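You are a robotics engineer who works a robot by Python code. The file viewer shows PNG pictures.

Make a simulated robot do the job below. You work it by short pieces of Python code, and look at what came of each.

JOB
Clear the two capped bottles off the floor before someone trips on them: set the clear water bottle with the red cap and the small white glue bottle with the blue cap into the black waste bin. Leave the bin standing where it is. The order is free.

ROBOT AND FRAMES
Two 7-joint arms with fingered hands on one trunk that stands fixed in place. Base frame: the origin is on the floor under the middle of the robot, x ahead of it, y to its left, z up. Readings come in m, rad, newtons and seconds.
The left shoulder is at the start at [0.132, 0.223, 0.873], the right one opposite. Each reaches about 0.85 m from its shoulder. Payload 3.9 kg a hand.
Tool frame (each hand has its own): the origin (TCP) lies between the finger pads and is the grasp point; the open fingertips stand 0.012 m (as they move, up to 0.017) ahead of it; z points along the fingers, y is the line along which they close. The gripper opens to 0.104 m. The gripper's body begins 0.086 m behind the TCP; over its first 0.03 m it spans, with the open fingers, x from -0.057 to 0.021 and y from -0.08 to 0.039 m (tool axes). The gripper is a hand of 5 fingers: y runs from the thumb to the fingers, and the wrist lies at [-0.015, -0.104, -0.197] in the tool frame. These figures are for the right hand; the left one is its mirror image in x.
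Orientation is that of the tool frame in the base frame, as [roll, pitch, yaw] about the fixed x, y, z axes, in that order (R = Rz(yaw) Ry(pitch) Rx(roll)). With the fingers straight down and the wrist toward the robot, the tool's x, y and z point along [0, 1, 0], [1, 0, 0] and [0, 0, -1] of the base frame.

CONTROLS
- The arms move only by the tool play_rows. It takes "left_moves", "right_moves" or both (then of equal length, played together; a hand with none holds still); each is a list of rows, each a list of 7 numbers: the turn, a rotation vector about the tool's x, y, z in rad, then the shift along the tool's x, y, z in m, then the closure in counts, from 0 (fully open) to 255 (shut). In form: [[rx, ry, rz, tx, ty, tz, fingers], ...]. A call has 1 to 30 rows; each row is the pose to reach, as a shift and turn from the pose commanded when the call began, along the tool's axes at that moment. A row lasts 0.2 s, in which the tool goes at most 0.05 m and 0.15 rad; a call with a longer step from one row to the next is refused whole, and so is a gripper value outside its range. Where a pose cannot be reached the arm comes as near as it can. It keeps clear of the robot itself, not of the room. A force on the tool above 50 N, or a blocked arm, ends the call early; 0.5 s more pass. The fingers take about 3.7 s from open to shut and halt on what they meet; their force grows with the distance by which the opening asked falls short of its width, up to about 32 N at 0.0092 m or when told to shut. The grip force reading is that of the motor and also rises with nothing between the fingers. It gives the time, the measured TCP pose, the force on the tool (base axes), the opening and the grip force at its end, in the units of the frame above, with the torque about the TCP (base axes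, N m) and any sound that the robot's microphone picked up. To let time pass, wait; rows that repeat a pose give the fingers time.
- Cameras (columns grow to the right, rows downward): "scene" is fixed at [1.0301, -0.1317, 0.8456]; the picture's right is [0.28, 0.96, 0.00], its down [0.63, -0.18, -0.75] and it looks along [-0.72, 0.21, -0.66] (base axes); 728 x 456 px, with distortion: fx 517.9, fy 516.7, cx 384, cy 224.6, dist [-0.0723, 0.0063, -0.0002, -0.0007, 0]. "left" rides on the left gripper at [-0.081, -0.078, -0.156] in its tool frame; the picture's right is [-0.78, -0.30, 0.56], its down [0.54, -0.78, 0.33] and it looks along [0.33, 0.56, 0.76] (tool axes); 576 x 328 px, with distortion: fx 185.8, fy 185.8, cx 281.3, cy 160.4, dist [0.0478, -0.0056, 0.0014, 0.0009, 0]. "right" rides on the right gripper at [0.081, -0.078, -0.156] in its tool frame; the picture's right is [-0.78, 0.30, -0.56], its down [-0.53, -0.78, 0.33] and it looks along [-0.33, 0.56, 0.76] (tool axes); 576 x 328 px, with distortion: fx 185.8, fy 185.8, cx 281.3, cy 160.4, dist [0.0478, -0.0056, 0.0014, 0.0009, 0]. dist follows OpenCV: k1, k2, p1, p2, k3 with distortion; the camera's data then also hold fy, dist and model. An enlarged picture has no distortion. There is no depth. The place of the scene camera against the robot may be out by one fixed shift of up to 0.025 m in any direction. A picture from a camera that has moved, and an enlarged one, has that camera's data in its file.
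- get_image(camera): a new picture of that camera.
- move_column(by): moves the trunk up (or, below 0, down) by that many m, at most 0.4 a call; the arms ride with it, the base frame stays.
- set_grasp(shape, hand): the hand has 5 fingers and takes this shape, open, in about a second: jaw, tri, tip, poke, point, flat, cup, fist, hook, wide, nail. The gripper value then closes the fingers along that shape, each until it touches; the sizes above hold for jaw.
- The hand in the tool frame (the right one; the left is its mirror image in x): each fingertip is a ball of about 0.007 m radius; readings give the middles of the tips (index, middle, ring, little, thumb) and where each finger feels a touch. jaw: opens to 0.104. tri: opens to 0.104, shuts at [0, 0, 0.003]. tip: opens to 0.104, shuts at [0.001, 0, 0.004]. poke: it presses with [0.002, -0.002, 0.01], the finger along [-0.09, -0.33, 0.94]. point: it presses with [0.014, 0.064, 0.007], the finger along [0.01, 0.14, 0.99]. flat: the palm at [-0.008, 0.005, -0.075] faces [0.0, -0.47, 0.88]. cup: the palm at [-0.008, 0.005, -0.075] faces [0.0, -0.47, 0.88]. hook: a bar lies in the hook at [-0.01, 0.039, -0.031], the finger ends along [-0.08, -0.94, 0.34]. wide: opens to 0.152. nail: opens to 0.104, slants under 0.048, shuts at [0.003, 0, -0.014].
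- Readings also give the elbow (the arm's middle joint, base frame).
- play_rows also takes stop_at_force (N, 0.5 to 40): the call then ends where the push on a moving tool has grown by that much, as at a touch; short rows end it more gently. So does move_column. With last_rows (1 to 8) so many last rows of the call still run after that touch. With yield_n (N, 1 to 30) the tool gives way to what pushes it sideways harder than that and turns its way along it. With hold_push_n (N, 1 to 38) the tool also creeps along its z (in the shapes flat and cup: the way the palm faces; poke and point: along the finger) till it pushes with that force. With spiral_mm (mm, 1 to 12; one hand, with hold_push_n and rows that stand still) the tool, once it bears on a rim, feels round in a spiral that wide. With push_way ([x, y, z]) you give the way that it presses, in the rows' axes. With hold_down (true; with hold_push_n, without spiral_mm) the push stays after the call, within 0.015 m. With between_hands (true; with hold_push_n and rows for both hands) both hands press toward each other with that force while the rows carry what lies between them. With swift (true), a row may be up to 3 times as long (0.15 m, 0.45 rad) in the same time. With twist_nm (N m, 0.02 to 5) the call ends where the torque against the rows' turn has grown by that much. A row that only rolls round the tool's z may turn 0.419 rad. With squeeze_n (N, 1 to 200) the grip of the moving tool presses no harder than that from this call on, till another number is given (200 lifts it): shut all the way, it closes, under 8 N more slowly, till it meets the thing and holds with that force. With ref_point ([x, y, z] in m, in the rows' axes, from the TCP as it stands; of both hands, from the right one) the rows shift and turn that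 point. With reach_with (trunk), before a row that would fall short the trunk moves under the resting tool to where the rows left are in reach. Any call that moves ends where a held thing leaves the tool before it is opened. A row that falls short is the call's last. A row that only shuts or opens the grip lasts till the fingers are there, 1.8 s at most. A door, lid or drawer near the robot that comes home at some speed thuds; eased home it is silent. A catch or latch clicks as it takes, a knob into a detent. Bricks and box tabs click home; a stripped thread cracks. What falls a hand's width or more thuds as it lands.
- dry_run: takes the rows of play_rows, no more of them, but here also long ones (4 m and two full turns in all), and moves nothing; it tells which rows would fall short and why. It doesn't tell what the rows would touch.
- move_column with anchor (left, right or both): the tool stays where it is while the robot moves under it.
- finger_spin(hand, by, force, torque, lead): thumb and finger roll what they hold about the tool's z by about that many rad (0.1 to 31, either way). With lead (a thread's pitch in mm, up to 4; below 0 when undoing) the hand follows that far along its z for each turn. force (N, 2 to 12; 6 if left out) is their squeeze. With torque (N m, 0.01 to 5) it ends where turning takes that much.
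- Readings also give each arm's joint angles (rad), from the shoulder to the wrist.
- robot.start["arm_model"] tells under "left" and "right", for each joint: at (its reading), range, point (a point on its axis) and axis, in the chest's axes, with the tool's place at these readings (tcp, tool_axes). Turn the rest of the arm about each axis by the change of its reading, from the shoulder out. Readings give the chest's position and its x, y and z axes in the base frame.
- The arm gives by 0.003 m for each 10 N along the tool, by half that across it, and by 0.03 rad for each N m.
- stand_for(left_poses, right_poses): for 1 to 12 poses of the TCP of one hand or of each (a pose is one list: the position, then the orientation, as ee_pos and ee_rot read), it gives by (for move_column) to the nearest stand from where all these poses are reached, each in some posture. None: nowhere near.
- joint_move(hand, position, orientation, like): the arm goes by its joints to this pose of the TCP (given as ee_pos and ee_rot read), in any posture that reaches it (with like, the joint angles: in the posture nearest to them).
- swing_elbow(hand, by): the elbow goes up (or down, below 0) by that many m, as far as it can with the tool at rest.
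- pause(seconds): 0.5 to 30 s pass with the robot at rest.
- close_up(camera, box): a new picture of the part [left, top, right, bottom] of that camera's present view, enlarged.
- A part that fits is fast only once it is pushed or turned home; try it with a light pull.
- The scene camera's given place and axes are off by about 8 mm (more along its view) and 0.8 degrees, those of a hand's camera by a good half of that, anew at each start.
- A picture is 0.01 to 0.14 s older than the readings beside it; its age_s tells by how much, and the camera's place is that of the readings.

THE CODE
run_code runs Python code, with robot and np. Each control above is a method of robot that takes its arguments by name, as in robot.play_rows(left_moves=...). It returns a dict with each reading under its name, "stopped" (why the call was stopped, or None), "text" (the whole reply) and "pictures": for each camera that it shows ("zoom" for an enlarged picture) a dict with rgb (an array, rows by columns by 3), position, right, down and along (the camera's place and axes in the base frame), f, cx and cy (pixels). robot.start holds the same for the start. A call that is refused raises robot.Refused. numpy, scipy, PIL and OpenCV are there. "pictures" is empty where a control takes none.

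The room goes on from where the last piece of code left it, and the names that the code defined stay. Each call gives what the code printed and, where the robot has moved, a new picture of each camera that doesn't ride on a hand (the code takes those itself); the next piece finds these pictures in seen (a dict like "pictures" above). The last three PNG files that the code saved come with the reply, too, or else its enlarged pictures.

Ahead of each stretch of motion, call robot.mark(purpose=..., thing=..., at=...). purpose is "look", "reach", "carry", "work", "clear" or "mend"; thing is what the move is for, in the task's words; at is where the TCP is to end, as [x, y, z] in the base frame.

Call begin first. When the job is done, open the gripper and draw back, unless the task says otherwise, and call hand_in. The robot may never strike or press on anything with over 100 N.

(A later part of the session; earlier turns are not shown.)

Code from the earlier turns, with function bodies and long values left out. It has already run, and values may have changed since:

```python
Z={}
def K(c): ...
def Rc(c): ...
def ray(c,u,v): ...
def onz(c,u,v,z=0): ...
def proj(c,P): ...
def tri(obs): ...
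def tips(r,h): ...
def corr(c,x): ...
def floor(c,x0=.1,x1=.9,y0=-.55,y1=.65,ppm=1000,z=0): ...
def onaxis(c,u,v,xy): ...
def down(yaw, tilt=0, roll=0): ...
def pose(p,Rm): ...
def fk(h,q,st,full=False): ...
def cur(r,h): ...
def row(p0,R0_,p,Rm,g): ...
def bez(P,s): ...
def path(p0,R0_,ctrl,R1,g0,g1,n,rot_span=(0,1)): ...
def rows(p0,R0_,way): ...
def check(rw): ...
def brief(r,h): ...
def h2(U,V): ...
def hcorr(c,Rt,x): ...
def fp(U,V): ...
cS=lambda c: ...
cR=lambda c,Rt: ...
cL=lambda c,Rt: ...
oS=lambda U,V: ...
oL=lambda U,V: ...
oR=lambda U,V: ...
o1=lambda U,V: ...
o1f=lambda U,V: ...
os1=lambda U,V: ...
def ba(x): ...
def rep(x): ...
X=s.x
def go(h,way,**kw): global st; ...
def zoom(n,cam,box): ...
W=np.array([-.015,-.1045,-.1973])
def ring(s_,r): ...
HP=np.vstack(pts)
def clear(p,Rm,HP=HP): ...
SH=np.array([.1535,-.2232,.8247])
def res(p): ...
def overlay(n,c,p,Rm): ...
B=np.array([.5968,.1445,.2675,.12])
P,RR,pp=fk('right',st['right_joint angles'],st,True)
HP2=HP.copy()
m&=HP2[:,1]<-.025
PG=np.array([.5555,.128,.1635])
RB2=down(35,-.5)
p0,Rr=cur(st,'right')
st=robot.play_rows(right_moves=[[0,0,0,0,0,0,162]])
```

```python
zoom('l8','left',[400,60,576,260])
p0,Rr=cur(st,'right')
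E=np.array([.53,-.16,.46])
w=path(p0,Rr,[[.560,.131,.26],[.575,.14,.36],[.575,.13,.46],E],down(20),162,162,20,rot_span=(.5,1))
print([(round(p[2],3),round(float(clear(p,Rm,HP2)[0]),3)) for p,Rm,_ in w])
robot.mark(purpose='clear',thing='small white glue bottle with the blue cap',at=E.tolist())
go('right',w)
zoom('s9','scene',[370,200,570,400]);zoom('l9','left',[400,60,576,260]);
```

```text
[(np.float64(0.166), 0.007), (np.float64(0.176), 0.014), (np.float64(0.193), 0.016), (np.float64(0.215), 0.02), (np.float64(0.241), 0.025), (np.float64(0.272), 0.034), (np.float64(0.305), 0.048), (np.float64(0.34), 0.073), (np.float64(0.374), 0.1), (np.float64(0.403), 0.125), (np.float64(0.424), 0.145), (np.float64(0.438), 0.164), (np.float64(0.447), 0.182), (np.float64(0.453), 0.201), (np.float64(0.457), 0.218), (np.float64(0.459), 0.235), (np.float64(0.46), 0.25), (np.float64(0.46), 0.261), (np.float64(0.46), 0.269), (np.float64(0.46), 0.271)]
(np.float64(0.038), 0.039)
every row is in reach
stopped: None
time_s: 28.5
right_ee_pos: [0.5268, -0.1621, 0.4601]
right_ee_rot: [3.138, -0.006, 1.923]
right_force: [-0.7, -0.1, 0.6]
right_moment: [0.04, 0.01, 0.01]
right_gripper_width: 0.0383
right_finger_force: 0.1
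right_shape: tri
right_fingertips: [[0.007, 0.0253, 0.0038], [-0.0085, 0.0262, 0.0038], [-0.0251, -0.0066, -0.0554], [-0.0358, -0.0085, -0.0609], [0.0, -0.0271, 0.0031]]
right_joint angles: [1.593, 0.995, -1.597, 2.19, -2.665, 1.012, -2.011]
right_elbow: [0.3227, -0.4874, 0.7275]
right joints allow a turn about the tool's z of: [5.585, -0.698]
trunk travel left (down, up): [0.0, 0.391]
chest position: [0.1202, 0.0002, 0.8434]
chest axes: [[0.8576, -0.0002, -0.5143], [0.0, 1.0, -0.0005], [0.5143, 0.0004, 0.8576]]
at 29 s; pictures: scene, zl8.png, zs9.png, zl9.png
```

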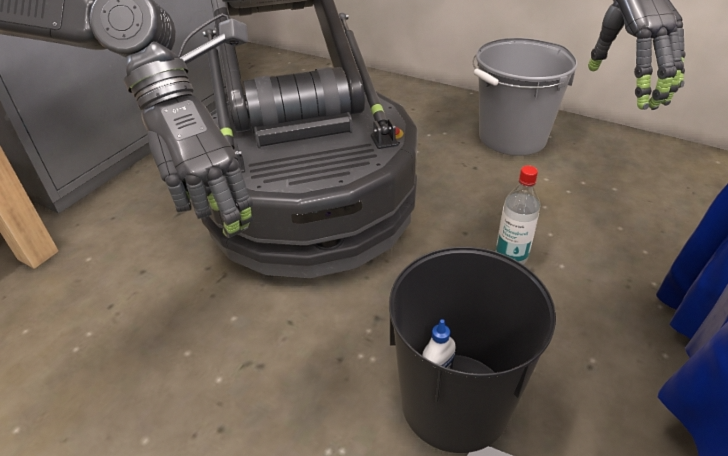

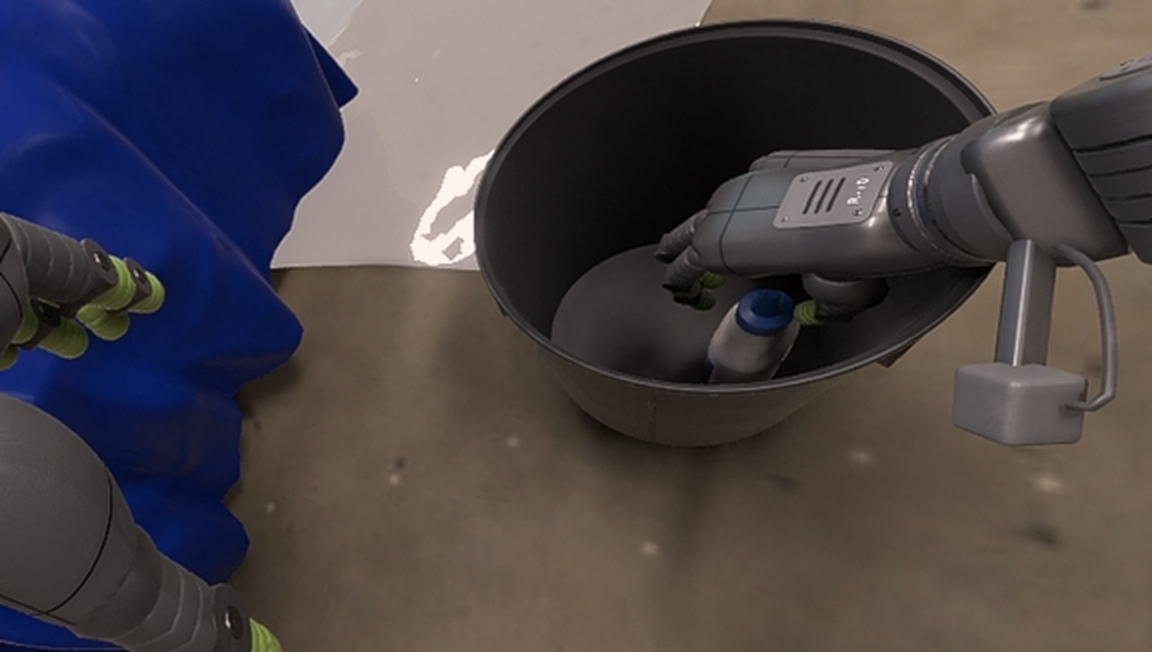

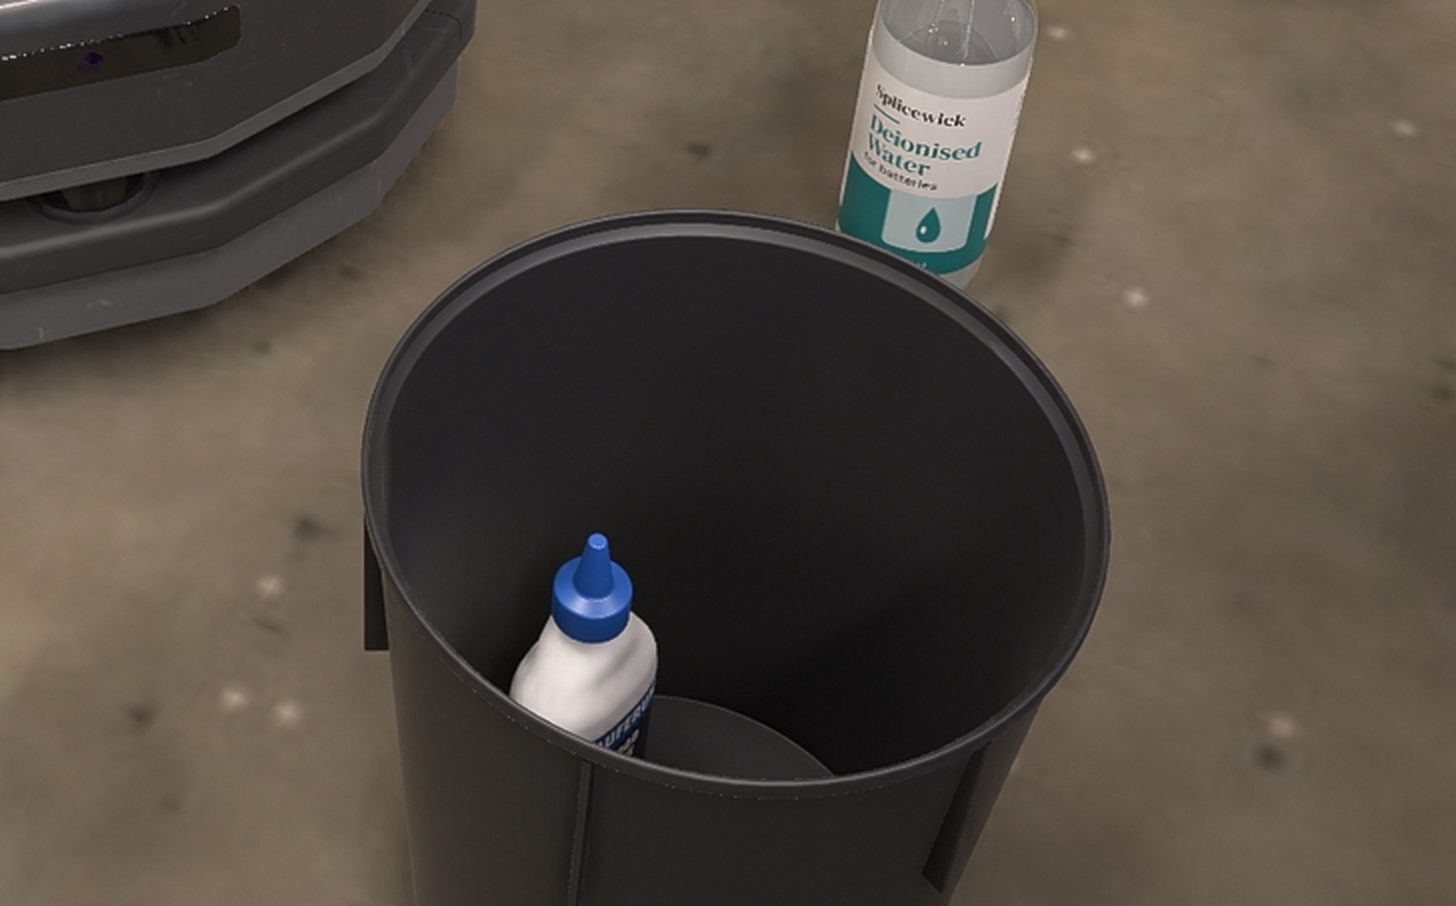

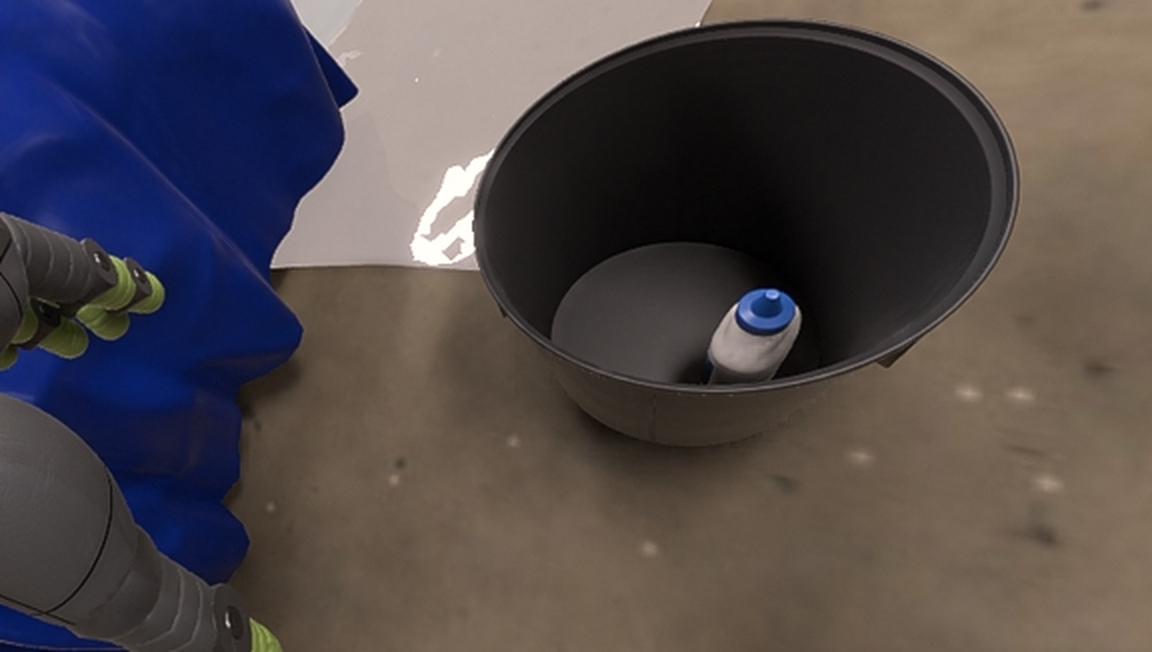

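```python
p0,Rr=cur(st,'left')
GT=tri([(corr(Z['s9'],X[:6]),)+h2(597,541),(hcorr(Z['l9'],Rr,X[12:18]),)+h2(773,294)]);print('glue tip',GT)
ZW=corr(Z['water'],X[:6]);cap=onaxis(ZW,398,58,(.291,.409));print('cap',cap)
RW=down(10);G=np.array([cap[0],cap[1],.29])
robot.mark(purpose='reach',thing='clear water bottle with the red cap',at=[float(cap[0]),float(cap[1]),.232])
st=robot.set_grasp(shape='tri',hand='left')
go('left',path(p0,Rr,[[.36,.40,.46],G+[0,0,.08],G],RW,0,80,14))
zoom('l10','left',[200,130,400,290]);zoom('s10','scene',[470,90,600,220]);
```

```text
glue tip [0.5474 0.1234 0.1785]
cap [0.2917 0.41   0.246 ]
(np.float64(0.0361), 0.018)
every row is in reach
stopped: None
time_s: 33.4
left_ee_pos: [0.2915, 0.41, 0.2923]
left_ee_rot: [3.141, -0.008, 1.741]
left_force: [-0.6, 0.3, -0.4]
left_moment: [-0.02, -0.01, -0.02]
left_gripper_width: 0.0703
left_finger_force: 0.1
left_shape: tri
left_fingertips: [[-0.0094, 0.0433, 0.0039], [0.0086, 0.0417, 0.0043], [0.0251, -0.0067, -0.0552], [0.0372, -0.0081, -0.0625], [-0.0003, -0.043, 0.0034]]
left_joint angles: [-0.382, 0.342, 0.374, 1.97, 0.574, -0.518, -0.052]
left_elbow: [-0.0796, 0.3415, 0.6227]
left joints allow a turn about the tool's z of: [0.873, -0.524]
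trunk travel left (down, up): [0.0, 0.391]
chest position: [0.1199, 0.0004, 0.8444]
chest axes: [[0.8583, 0.0, -0.5132], [0.0, 1.0, 0.0], [0.5132, 0.0, 0.8583]]
at 33 s; pictures: scene, zl10.png, zs10.png
```

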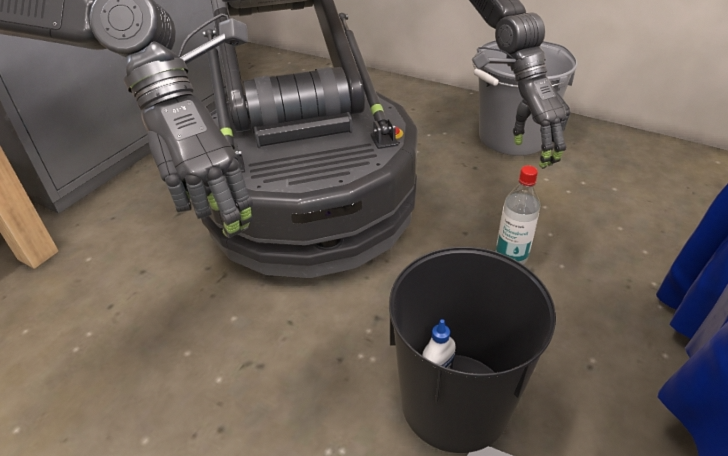

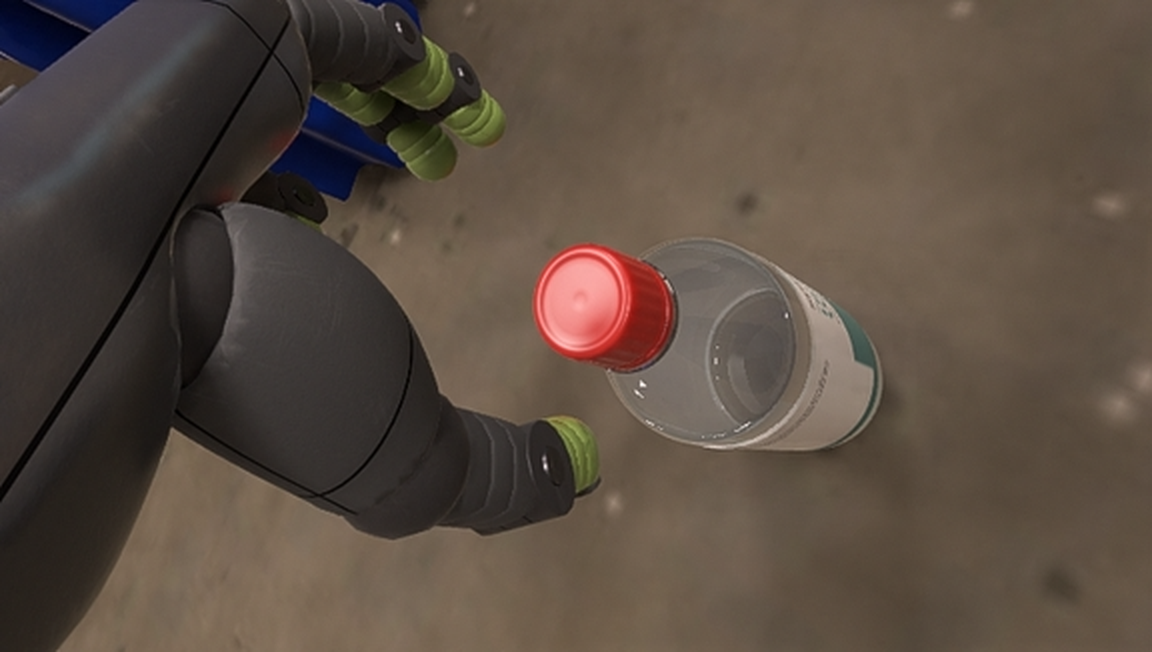

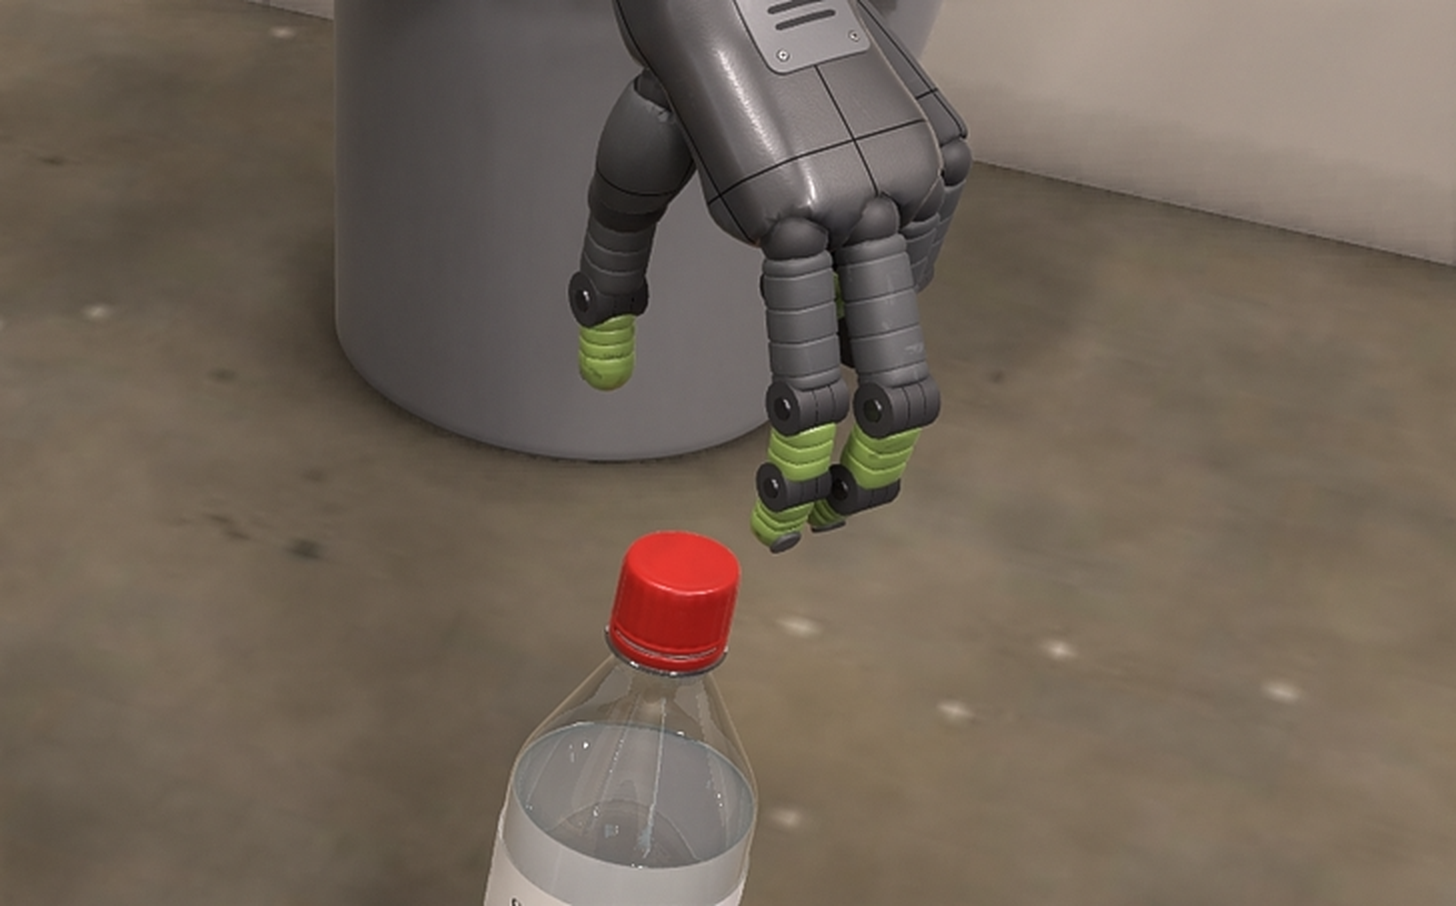

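```python
p0,Rr=cur(st,'left');cl=hcorr(Z['l10'],Rr,X[12:18]);cs=corr(Z['s10'],X[:6]);T=tips(st,'left')
c_=tri([(cl,)+h2(581,301),(cs,)+h2(683,561)]);print('cap',c_)
a=tri([(cl,)+h2(481,122),(cs,)+h2(777,523)]);b=tri([(cl,)+h2(568,451),(cs,)+h2(605,365)])
print(a-T[0],b-T[4]);print('cap corrected',c_-(a-T[0]+b-T[4])/2)
print('cap bottom',onaxis(cs,*h2(668,645),c_[:2]))
```

```text
cap [0.2886 0.4121 0.244 ]
[-0.0042  0.0013 -0.0025] [-0.0039 -0.0008 -0.0014]
cap corrected [0.2927 0.4118 0.246 ]
cap bottom [0.2891 0.4129 0.2137]
at 33 s; pictures: none, as the robot has not moved
```

```python
G=np.array([.2922,.4117,.2335])
go('left',path(p0,Rr,[G+[0,0,.03],G],RW,80,132,6))
zoom('l11','left',[190,130,350,260]);zoom('s11','scene',[470,110,600,220]);
```

```text
(np.float64(0.0142), 0.002)
every row is in reach
stopped: None
time_s: 35.0
left_ee_pos: [0.2929, 0.4128, 0.2319]
left_ee_rot: [3.138, 0.005, 1.752]
left_force: [0.5, -0.5, -0.2]
left_moment: [0.0, 0.0, -0.01]
left_gripper_width: 0.0502
left_finger_force: 0.0
left_shape: tri
left_fingertips: [[-0.0085, 0.0315, 0.0046], [0.0091, 0.0328, 0.0041], [0.0251, -0.0067, -0.0552], [0.036, -0.0083, -0.0624], [0.0005, -0.0324, 0.0029]]
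left_joint angles: [-0.281, 0.367, 0.269, 1.74, 0.604, -0.372, -0.098]
left_elbow: [-0.0584, 0.3448, 0.6038]
left joints allow a turn about the tool's z of: [0.524, -0.349]
trunk travel left (down, up): [0.0, 0.391]
chest position: [0.12, 0.0005, 0.8444]
chest axes: [[0.8582, 0.0, -0.5133], [0.0, 1.0, -0.0001], [0.5133, 0.0001, 0.8582]]
at 35 s; pictures: scene, zl11.png, zs11.png
```

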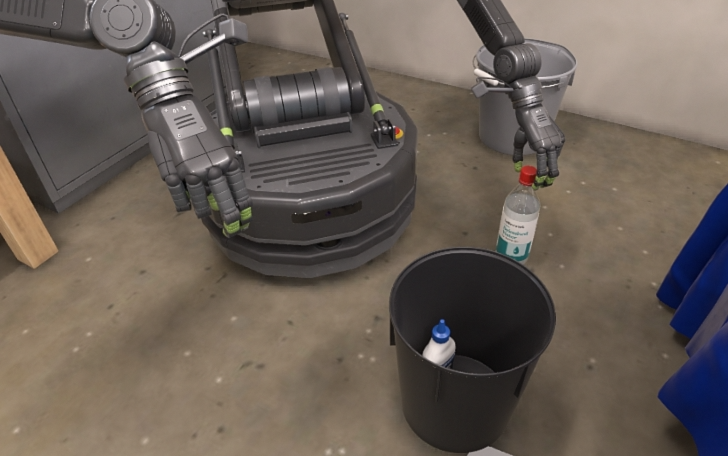

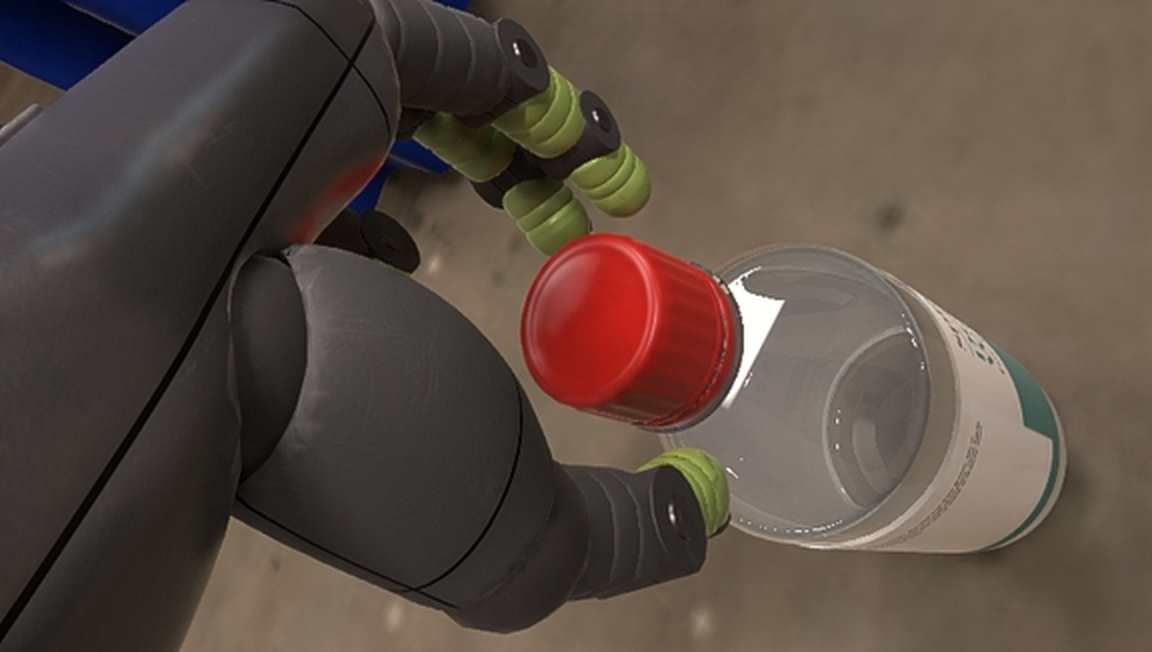

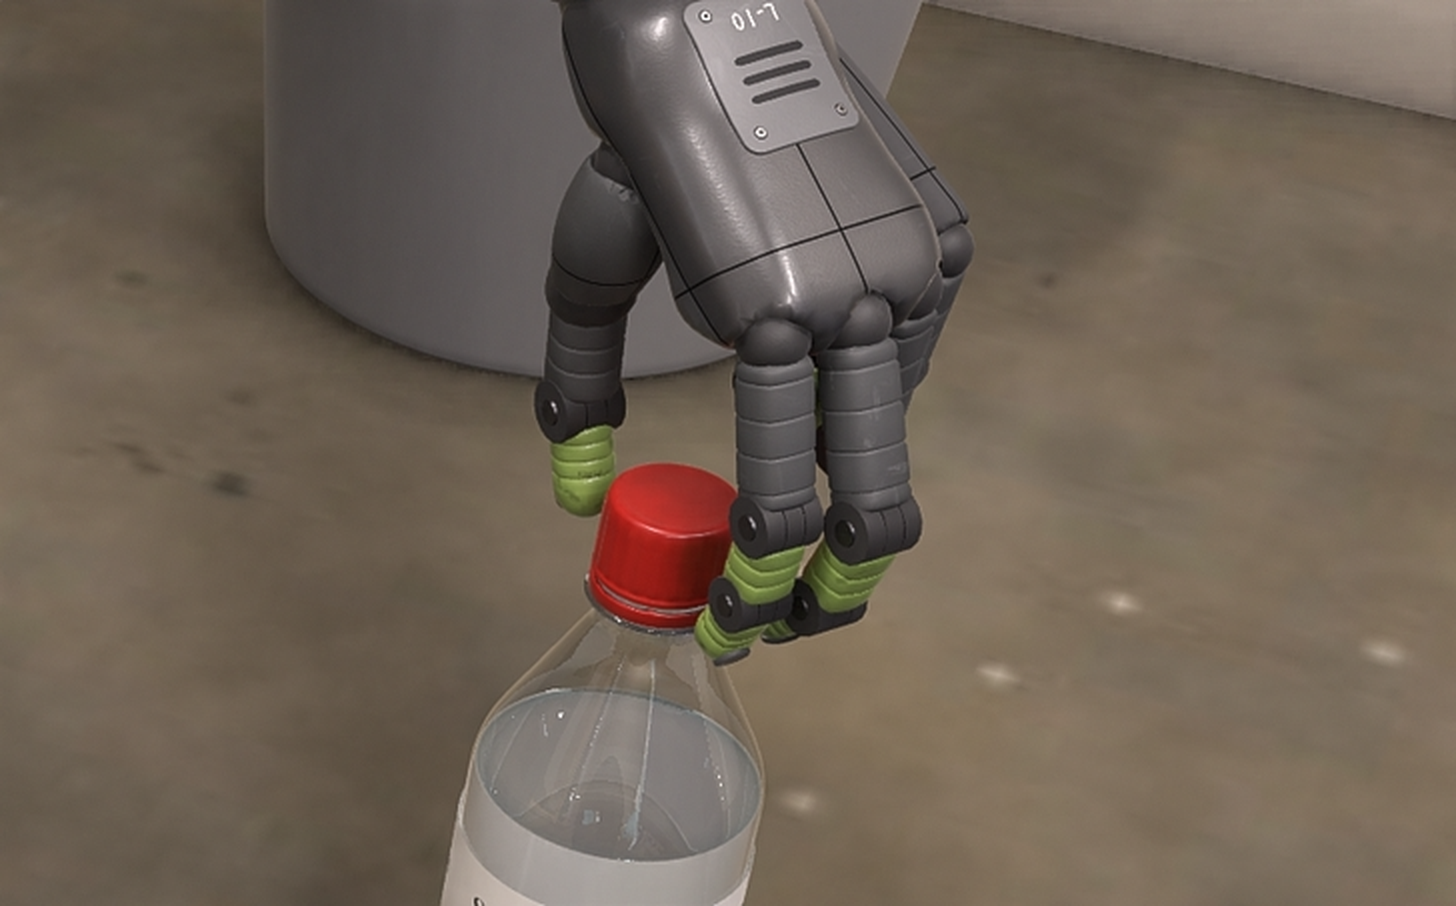

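```python
st=robot.play_rows(left_moves=[[0,0,0,0,0,0,255]],squeeze_n=28);brief(st,'left')
zoom('l12','left',[190,130,350,260]);st12=st
```

```text
stopped: None
time_s: 36.8
left_ee_pos: [0.2927, 0.4128, 0.2314]
left_ee_rot: [3.138, 0.005, 1.752]
left_force: [1.2, -1.5, -0.1]
left_mean force: [0.41, -0.19, -0.03]
left_moment: [-0.01, -0.04, 0.05]
left_gripper_width: 0.0246
left_finger_force: 21.7
left_shape: tri
left_fingertips: [[-0.0089, 0.0194, 0.0041], [0.0093, 0.0187, 0.0034], [0.0249, -0.0068, -0.0593], [0.0358, -0.0065, -0.0669], [0.0002, -0.0222, 0.003]]
left_touch: [[-0.007, 0.0158, 0.004], [0.0072, 0.015, 0.003], -, -, [-0.0003, -0.0172, 0.003]]
left_joint angles: [-0.281, 0.367, 0.269, 1.738, 0.606, -0.37, -0.099]
left_elbow: [-0.0551, 0.3448, 0.6044]
left joints allow a turn about the tool's z of: [0.524, -0.349]
trunk travel left (down, up): [0.0, 0.391]
chest position: [0.12, 0.0005, 0.8443]
chest axes: [[0.8582, -0.0001, -0.5134], [0.0, 1.0, -0.0001], [0.5134, 0.0001, 0.8582]]
at 37 s; pictures: scene, zl12.png
```

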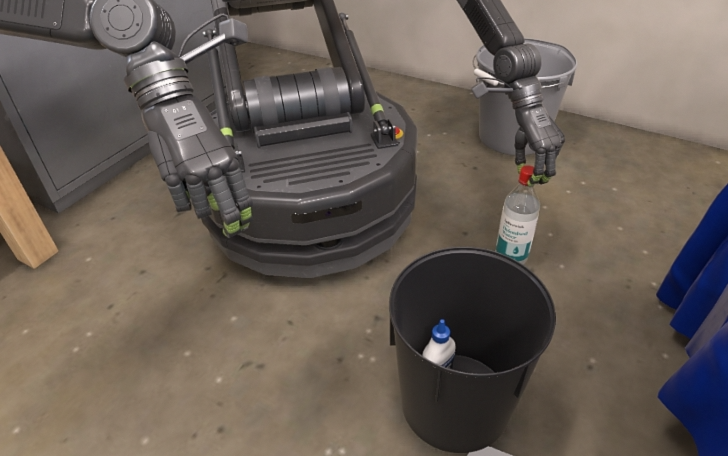

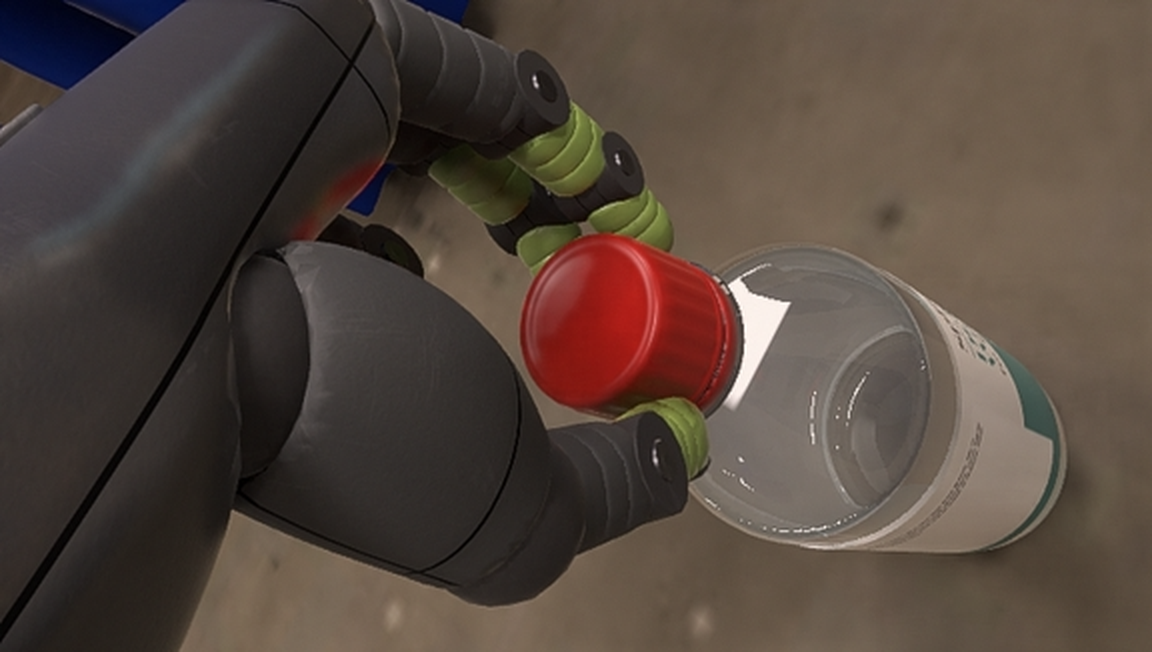

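```python
p0,Rr=cur(st,'left');RWB=down(-5);PW=np.array([.623,.157,.236])
w=path(p0,Rr,[[.293,.413,.42],[.37,.37,.57],[.56,.20,.61],[.618,.157,.535]],RWB,255,255,28)
for p,_,_ in w[12::2]: print(p,round(np.hypot(*(p[:2]-B[:2]))-.12-.038,3),round(p[2]-.232-B[2],3))
robot.mark(purpose='carry',thing='clear water bottle with the red cap',at=PW.tolist())
go('left',w)
zoom('l13','left',[170,90,470,328]);zoom('s13','scene',[370,40,670,400]);
```

```text
[0.3724 0.3562 0.4837] 0.151 -0.016
[0.4144 0.3232 0.5234] 0.097 0.024
[0.4606 0.2859 0.5506] 0.038 0.051
[0.5065 0.2481 0.565 ] -0.021 0.066
[0.5483 0.2134 0.5676] -0.074 0.068
[0.5824 0.1852 0.5604] -0.115 0.061
[0.6057 0.1665 0.5474] -0.134 0.048
[0.6167 0.158  0.5367] -0.134 0.037
(np.float64(0.0334), 0.014)
left hand would fall short: row 13, 14, 15, 16, 17, 18, 19 (row 13: joint 4 at its end (1 is at the shoulder); short by 0.008 m and 0.0 rad; another posture of the arm reaches the last pose; with reach_with the robot looks for a place from which the rows are in reach)
at 37 s; pictures: scene, zl13.png, zs13.png
```

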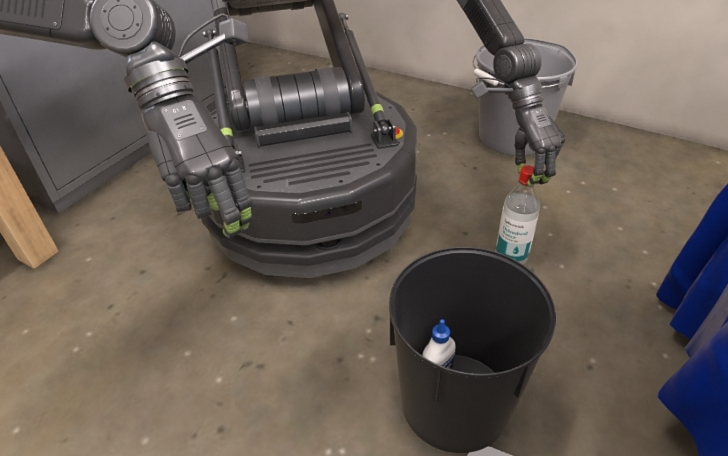

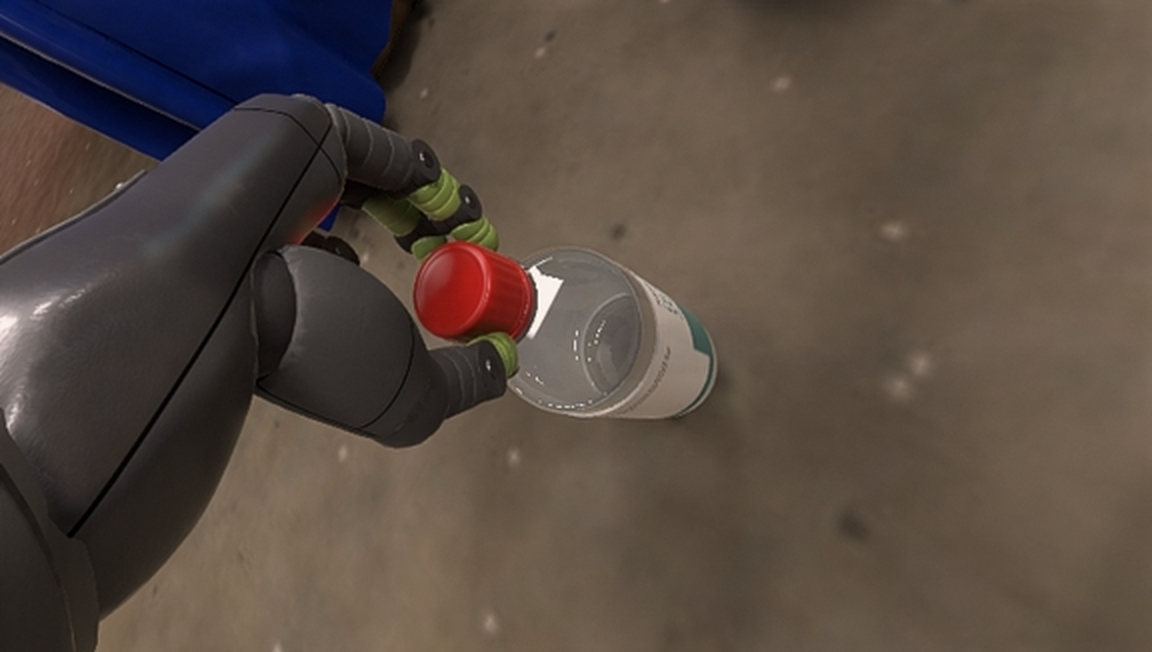

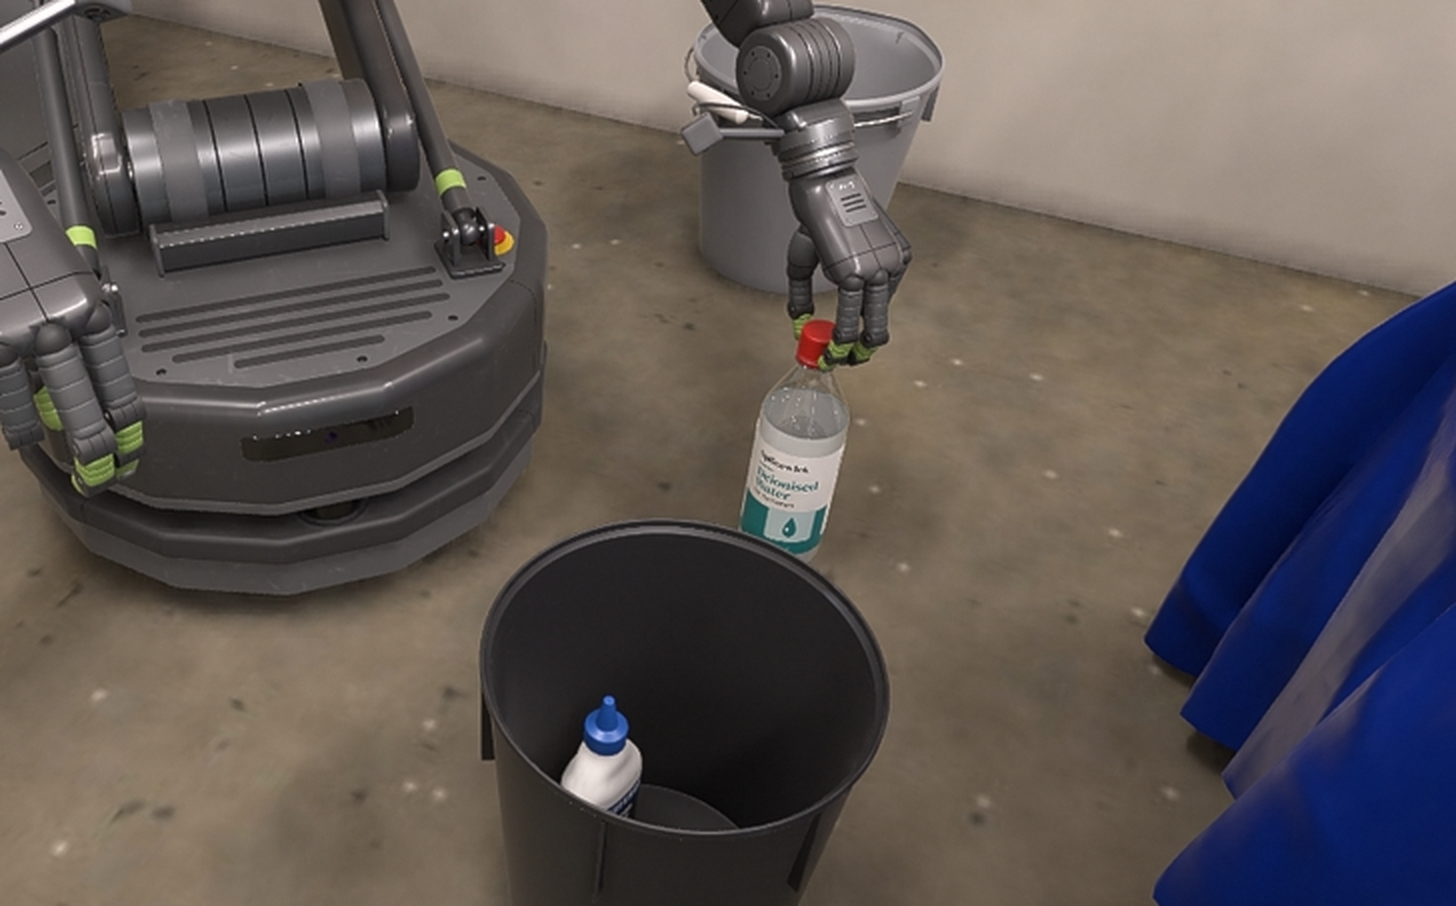

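```python
WL=W*[-1,1,1];SHL=SH*[1,-1,1]
w=path(p0,Rr,[[.295,.413,.36],[.50,.41,.52],[.59,.25,.60],[.618,.157,.535]],RWB,255,255,28)
for p,Rm,_ in w[8::2]: print(p,round(np.hypot(*(p[:2]-B[:2]))-.12-.038,3),round(p[2]-.232-B[2],3),round(np.linalg.norm(p+Rm@WL-SHL),3))
robot.mark(purpose='carry',thing='clear water bottle with the red cap',at=PW.tolist())
go('left',w)
zoom('l13','left',[170,90,470,328]);zoom('s13','scene',[370,40,670,400]);
```

```text
[0.3503 0.4042 0.3619] 0.2 -0.138 0.336
[0.387  0.3933 0.4063] 0.167 -0.093 0.31
[0.4287 0.3758 0.4493] 0.128 -0.05 0.294
[0.4723 0.3508 0.4885] 0.083 -0.011 0.291
[0.5144 0.3182 0.5211] 0.034 0.022 0.298
[0.5518 0.2794 0.5439] -0.016 0.044 0.314
[0.5814 0.2381 0.5547] -0.063 0.055 0.334
[0.6015 0.2004 0.5532] -0.102 0.054 0.353
[0.6128 0.1728 0.5442] -0.125 0.045 0.367
[0.6175 0.1588 0.5362] -0.133 0.037 0.375
(np.float64(0.0319), 0.014)
every row is in reach
stopped: None
time_s: 42.7
left_ee_pos: [0.6176, 0.1546, 0.5335]
left_ee_rot: [3.141, -0.002, 1.48]
left_force: [1.1, 0.3, -6.6]
left_moment: [0.02, -0.01, 0.01]
left_gripper_width: 0.0202
left_finger_force: 27.3
left_shape: tri
left_fingertips: [[-0.0078, 0.0184, 0.005], [0.0079, 0.0172, 0.0038], [0.025, -0.0038, -0.0651], [0.0371, -0.0058, -0.07], [-0.0016, -0.022, 0.002]]
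left_touch: [[-0.0079, 0.0149, 0.0048], [0.006, 0.0142, 0.0039], -, -, [-0.0015, -0.0181, 0.0026]]
left_joint angles: [1.04, 0.389, -0.471, 2.005, 0.319, -1.658, 0.506]
left_elbow: [0.3163, 0.3374, 0.5669]
left joints allow a turn about the tool's z of: [3.665, -0.698]
trunk travel left (down, up): [0.0, 0.391]
chest position: [0.1231, 0.0001, 0.8452]
chest axes: [[0.8574, 0.0002, -0.5146], [0.0, 1.0, 0.0003], [0.5146, -0.0003, 0.8574]]
at 43 s; pictures: scene, zl13.png, zs13.png
```

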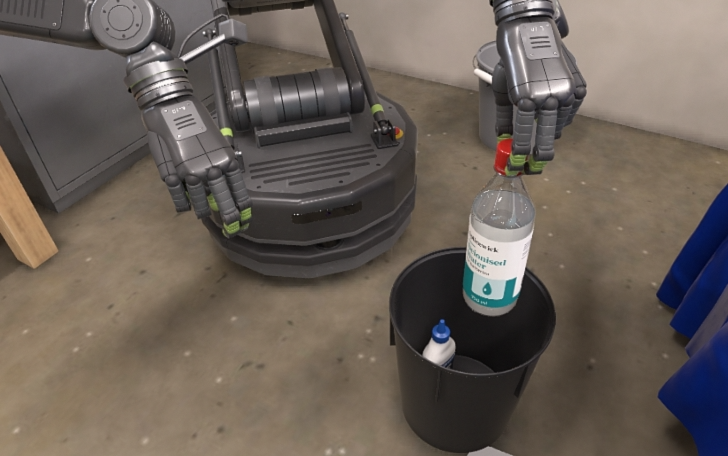

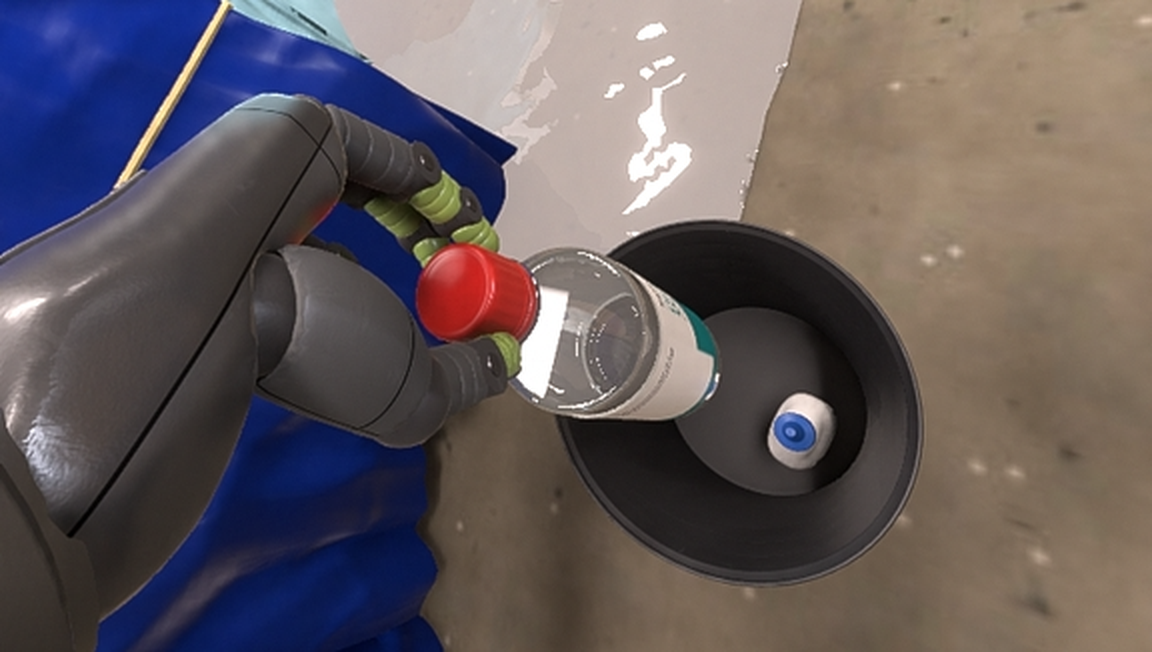

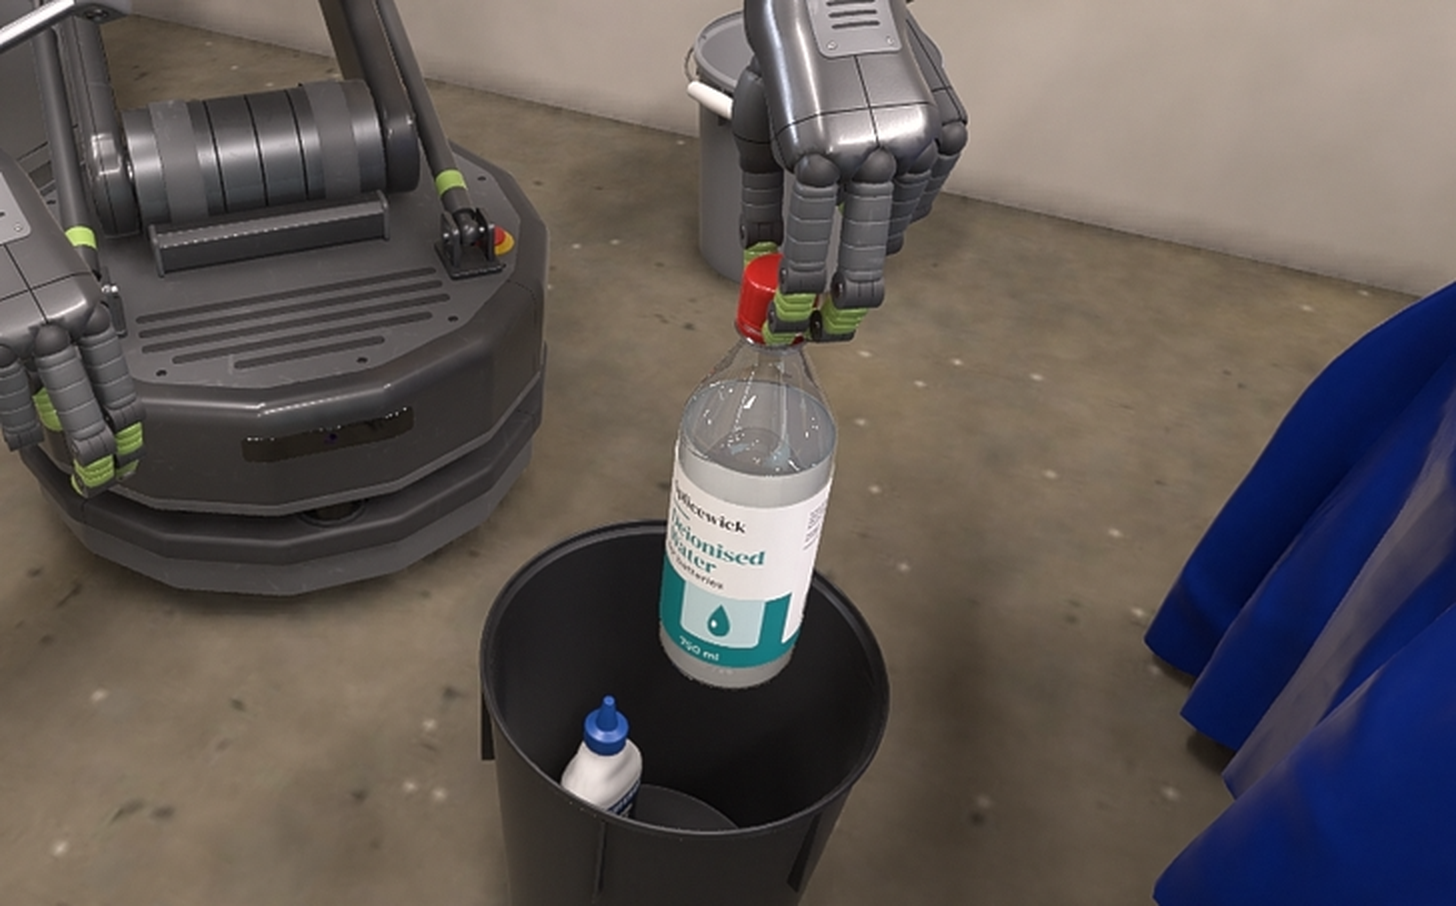

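```python
p0,Rr=cur(st,'left')
ok=go('left',path(p0,Rr,[[.622,.158,.45],[.623,.158,.38],[.623,.158,.249]],RWB,255,255,15))
if ok and st['left_force'][2]<-4.5:
    p0,Rr=cur(st,'left')
    go('left',[(p0-[0,0,.002*i],Rr,255) for i in range(1,11)],stop_at_force=4)
zoom('l14','left',[170,90,470,328]);zoom('s14','scene',[370,200,570,400]);
```

```text
(np.float64(0.0284), 0.0)
every row is in reach
stopped: None
time_s: 46.7
left_ee_pos: [0.6219, 0.1572, 0.25]
left_ee_rot: [-3.141, -0.002, 1.478]
left_force: [0.3, -0.1, -6.8]
left_moment: [0.0, 0.02, -0.01]
left_gripper_width: 0.0201
left_finger_force: 28.0
left_shape: tri
left_fingertips: [[-0.0078, 0.0184, 0.005], [0.0086, 0.0179, 0.0045], [0.025, -0.0038, -0.0651], [0.0371, -0.0058, -0.07], [0.0, -0.0223, 0.004]]
left_touch: [[-0.0069, 0.0148, 0.0052], [0.0069, 0.0153, 0.0034], -, -, [0.0, -0.0176, 0.0042]]
left_joint angles: [0.789, 0.274, -0.56, 1.304, 0.072, -0.798, 0.494]
left_elbow: [0.2479, 0.301, 0.5223]
left joints allow a turn about the tool's z of: [1.571, -1.745]
trunk travel left (down, up): [0.0, 0.391]
chest position: [0.1228, 0.0, 0.8452]
chest axes: [[0.8576, 0.0002, -0.5144], [0.0, 1.0, 0.0004], [0.5144, -0.0004, 0.8576]]
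(np.float64(0.002), 0.0)
every row is in reach
stopped: stopped in row 9 (left hand): the force on the tool changed by as much as was asked; the commanded pose now lies on the row's line, as far along as the tool got
time_s: 49.4
left_ee_pos: [0.6204, 0.1576, 0.2362]
left_ee_rot: [-3.139, -0.002, 1.48]
left_force: [-0.1, 0.1, -4.7]
left_moment: [0.02, 0.03, -0.04]
left_gripper_width: 0.0213
left_finger_force: 28.0
left_shape: tri
left_fingertips: [[-0.0075, 0.0189, 0.0046], [0.0086, 0.0179, 0.0045], [0.025, -0.0038, -0.0651], [0.0371, -0.0058, -0.07], [0.0, -0.0223, 0.004]]
left_touch: [[-0.0061, 0.0146, 0.0043], [0.007, 0.0156, 0.0045], -, -, [-0.0005, -0.018, 0.003]]
left_joint angles: [0.791, 0.26, -0.56, 1.253, 0.063, -0.757, 0.492]
left_elbow: [0.2457, 0.2932, 0.5218]
left joints allow a turn about the tool's z of: [1.571, -1.745]
trunk travel left (down, up): [0.0, 0.391]
chest position: [0.1226, 0.0, 0.8452]
chest axes: [[0.8577, 0.0003, -0.5142], [0.0, 1.0, 0.0005], [0.5142, -0.0004, 0.8577]]
stopped in row 9 (left hand): the force on the tool changed by as much as was asked; the commanded pose now lies on the row's line, as far along as the tool got
at 49 s; pictures: scene, zl14.png, zs14.png
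```

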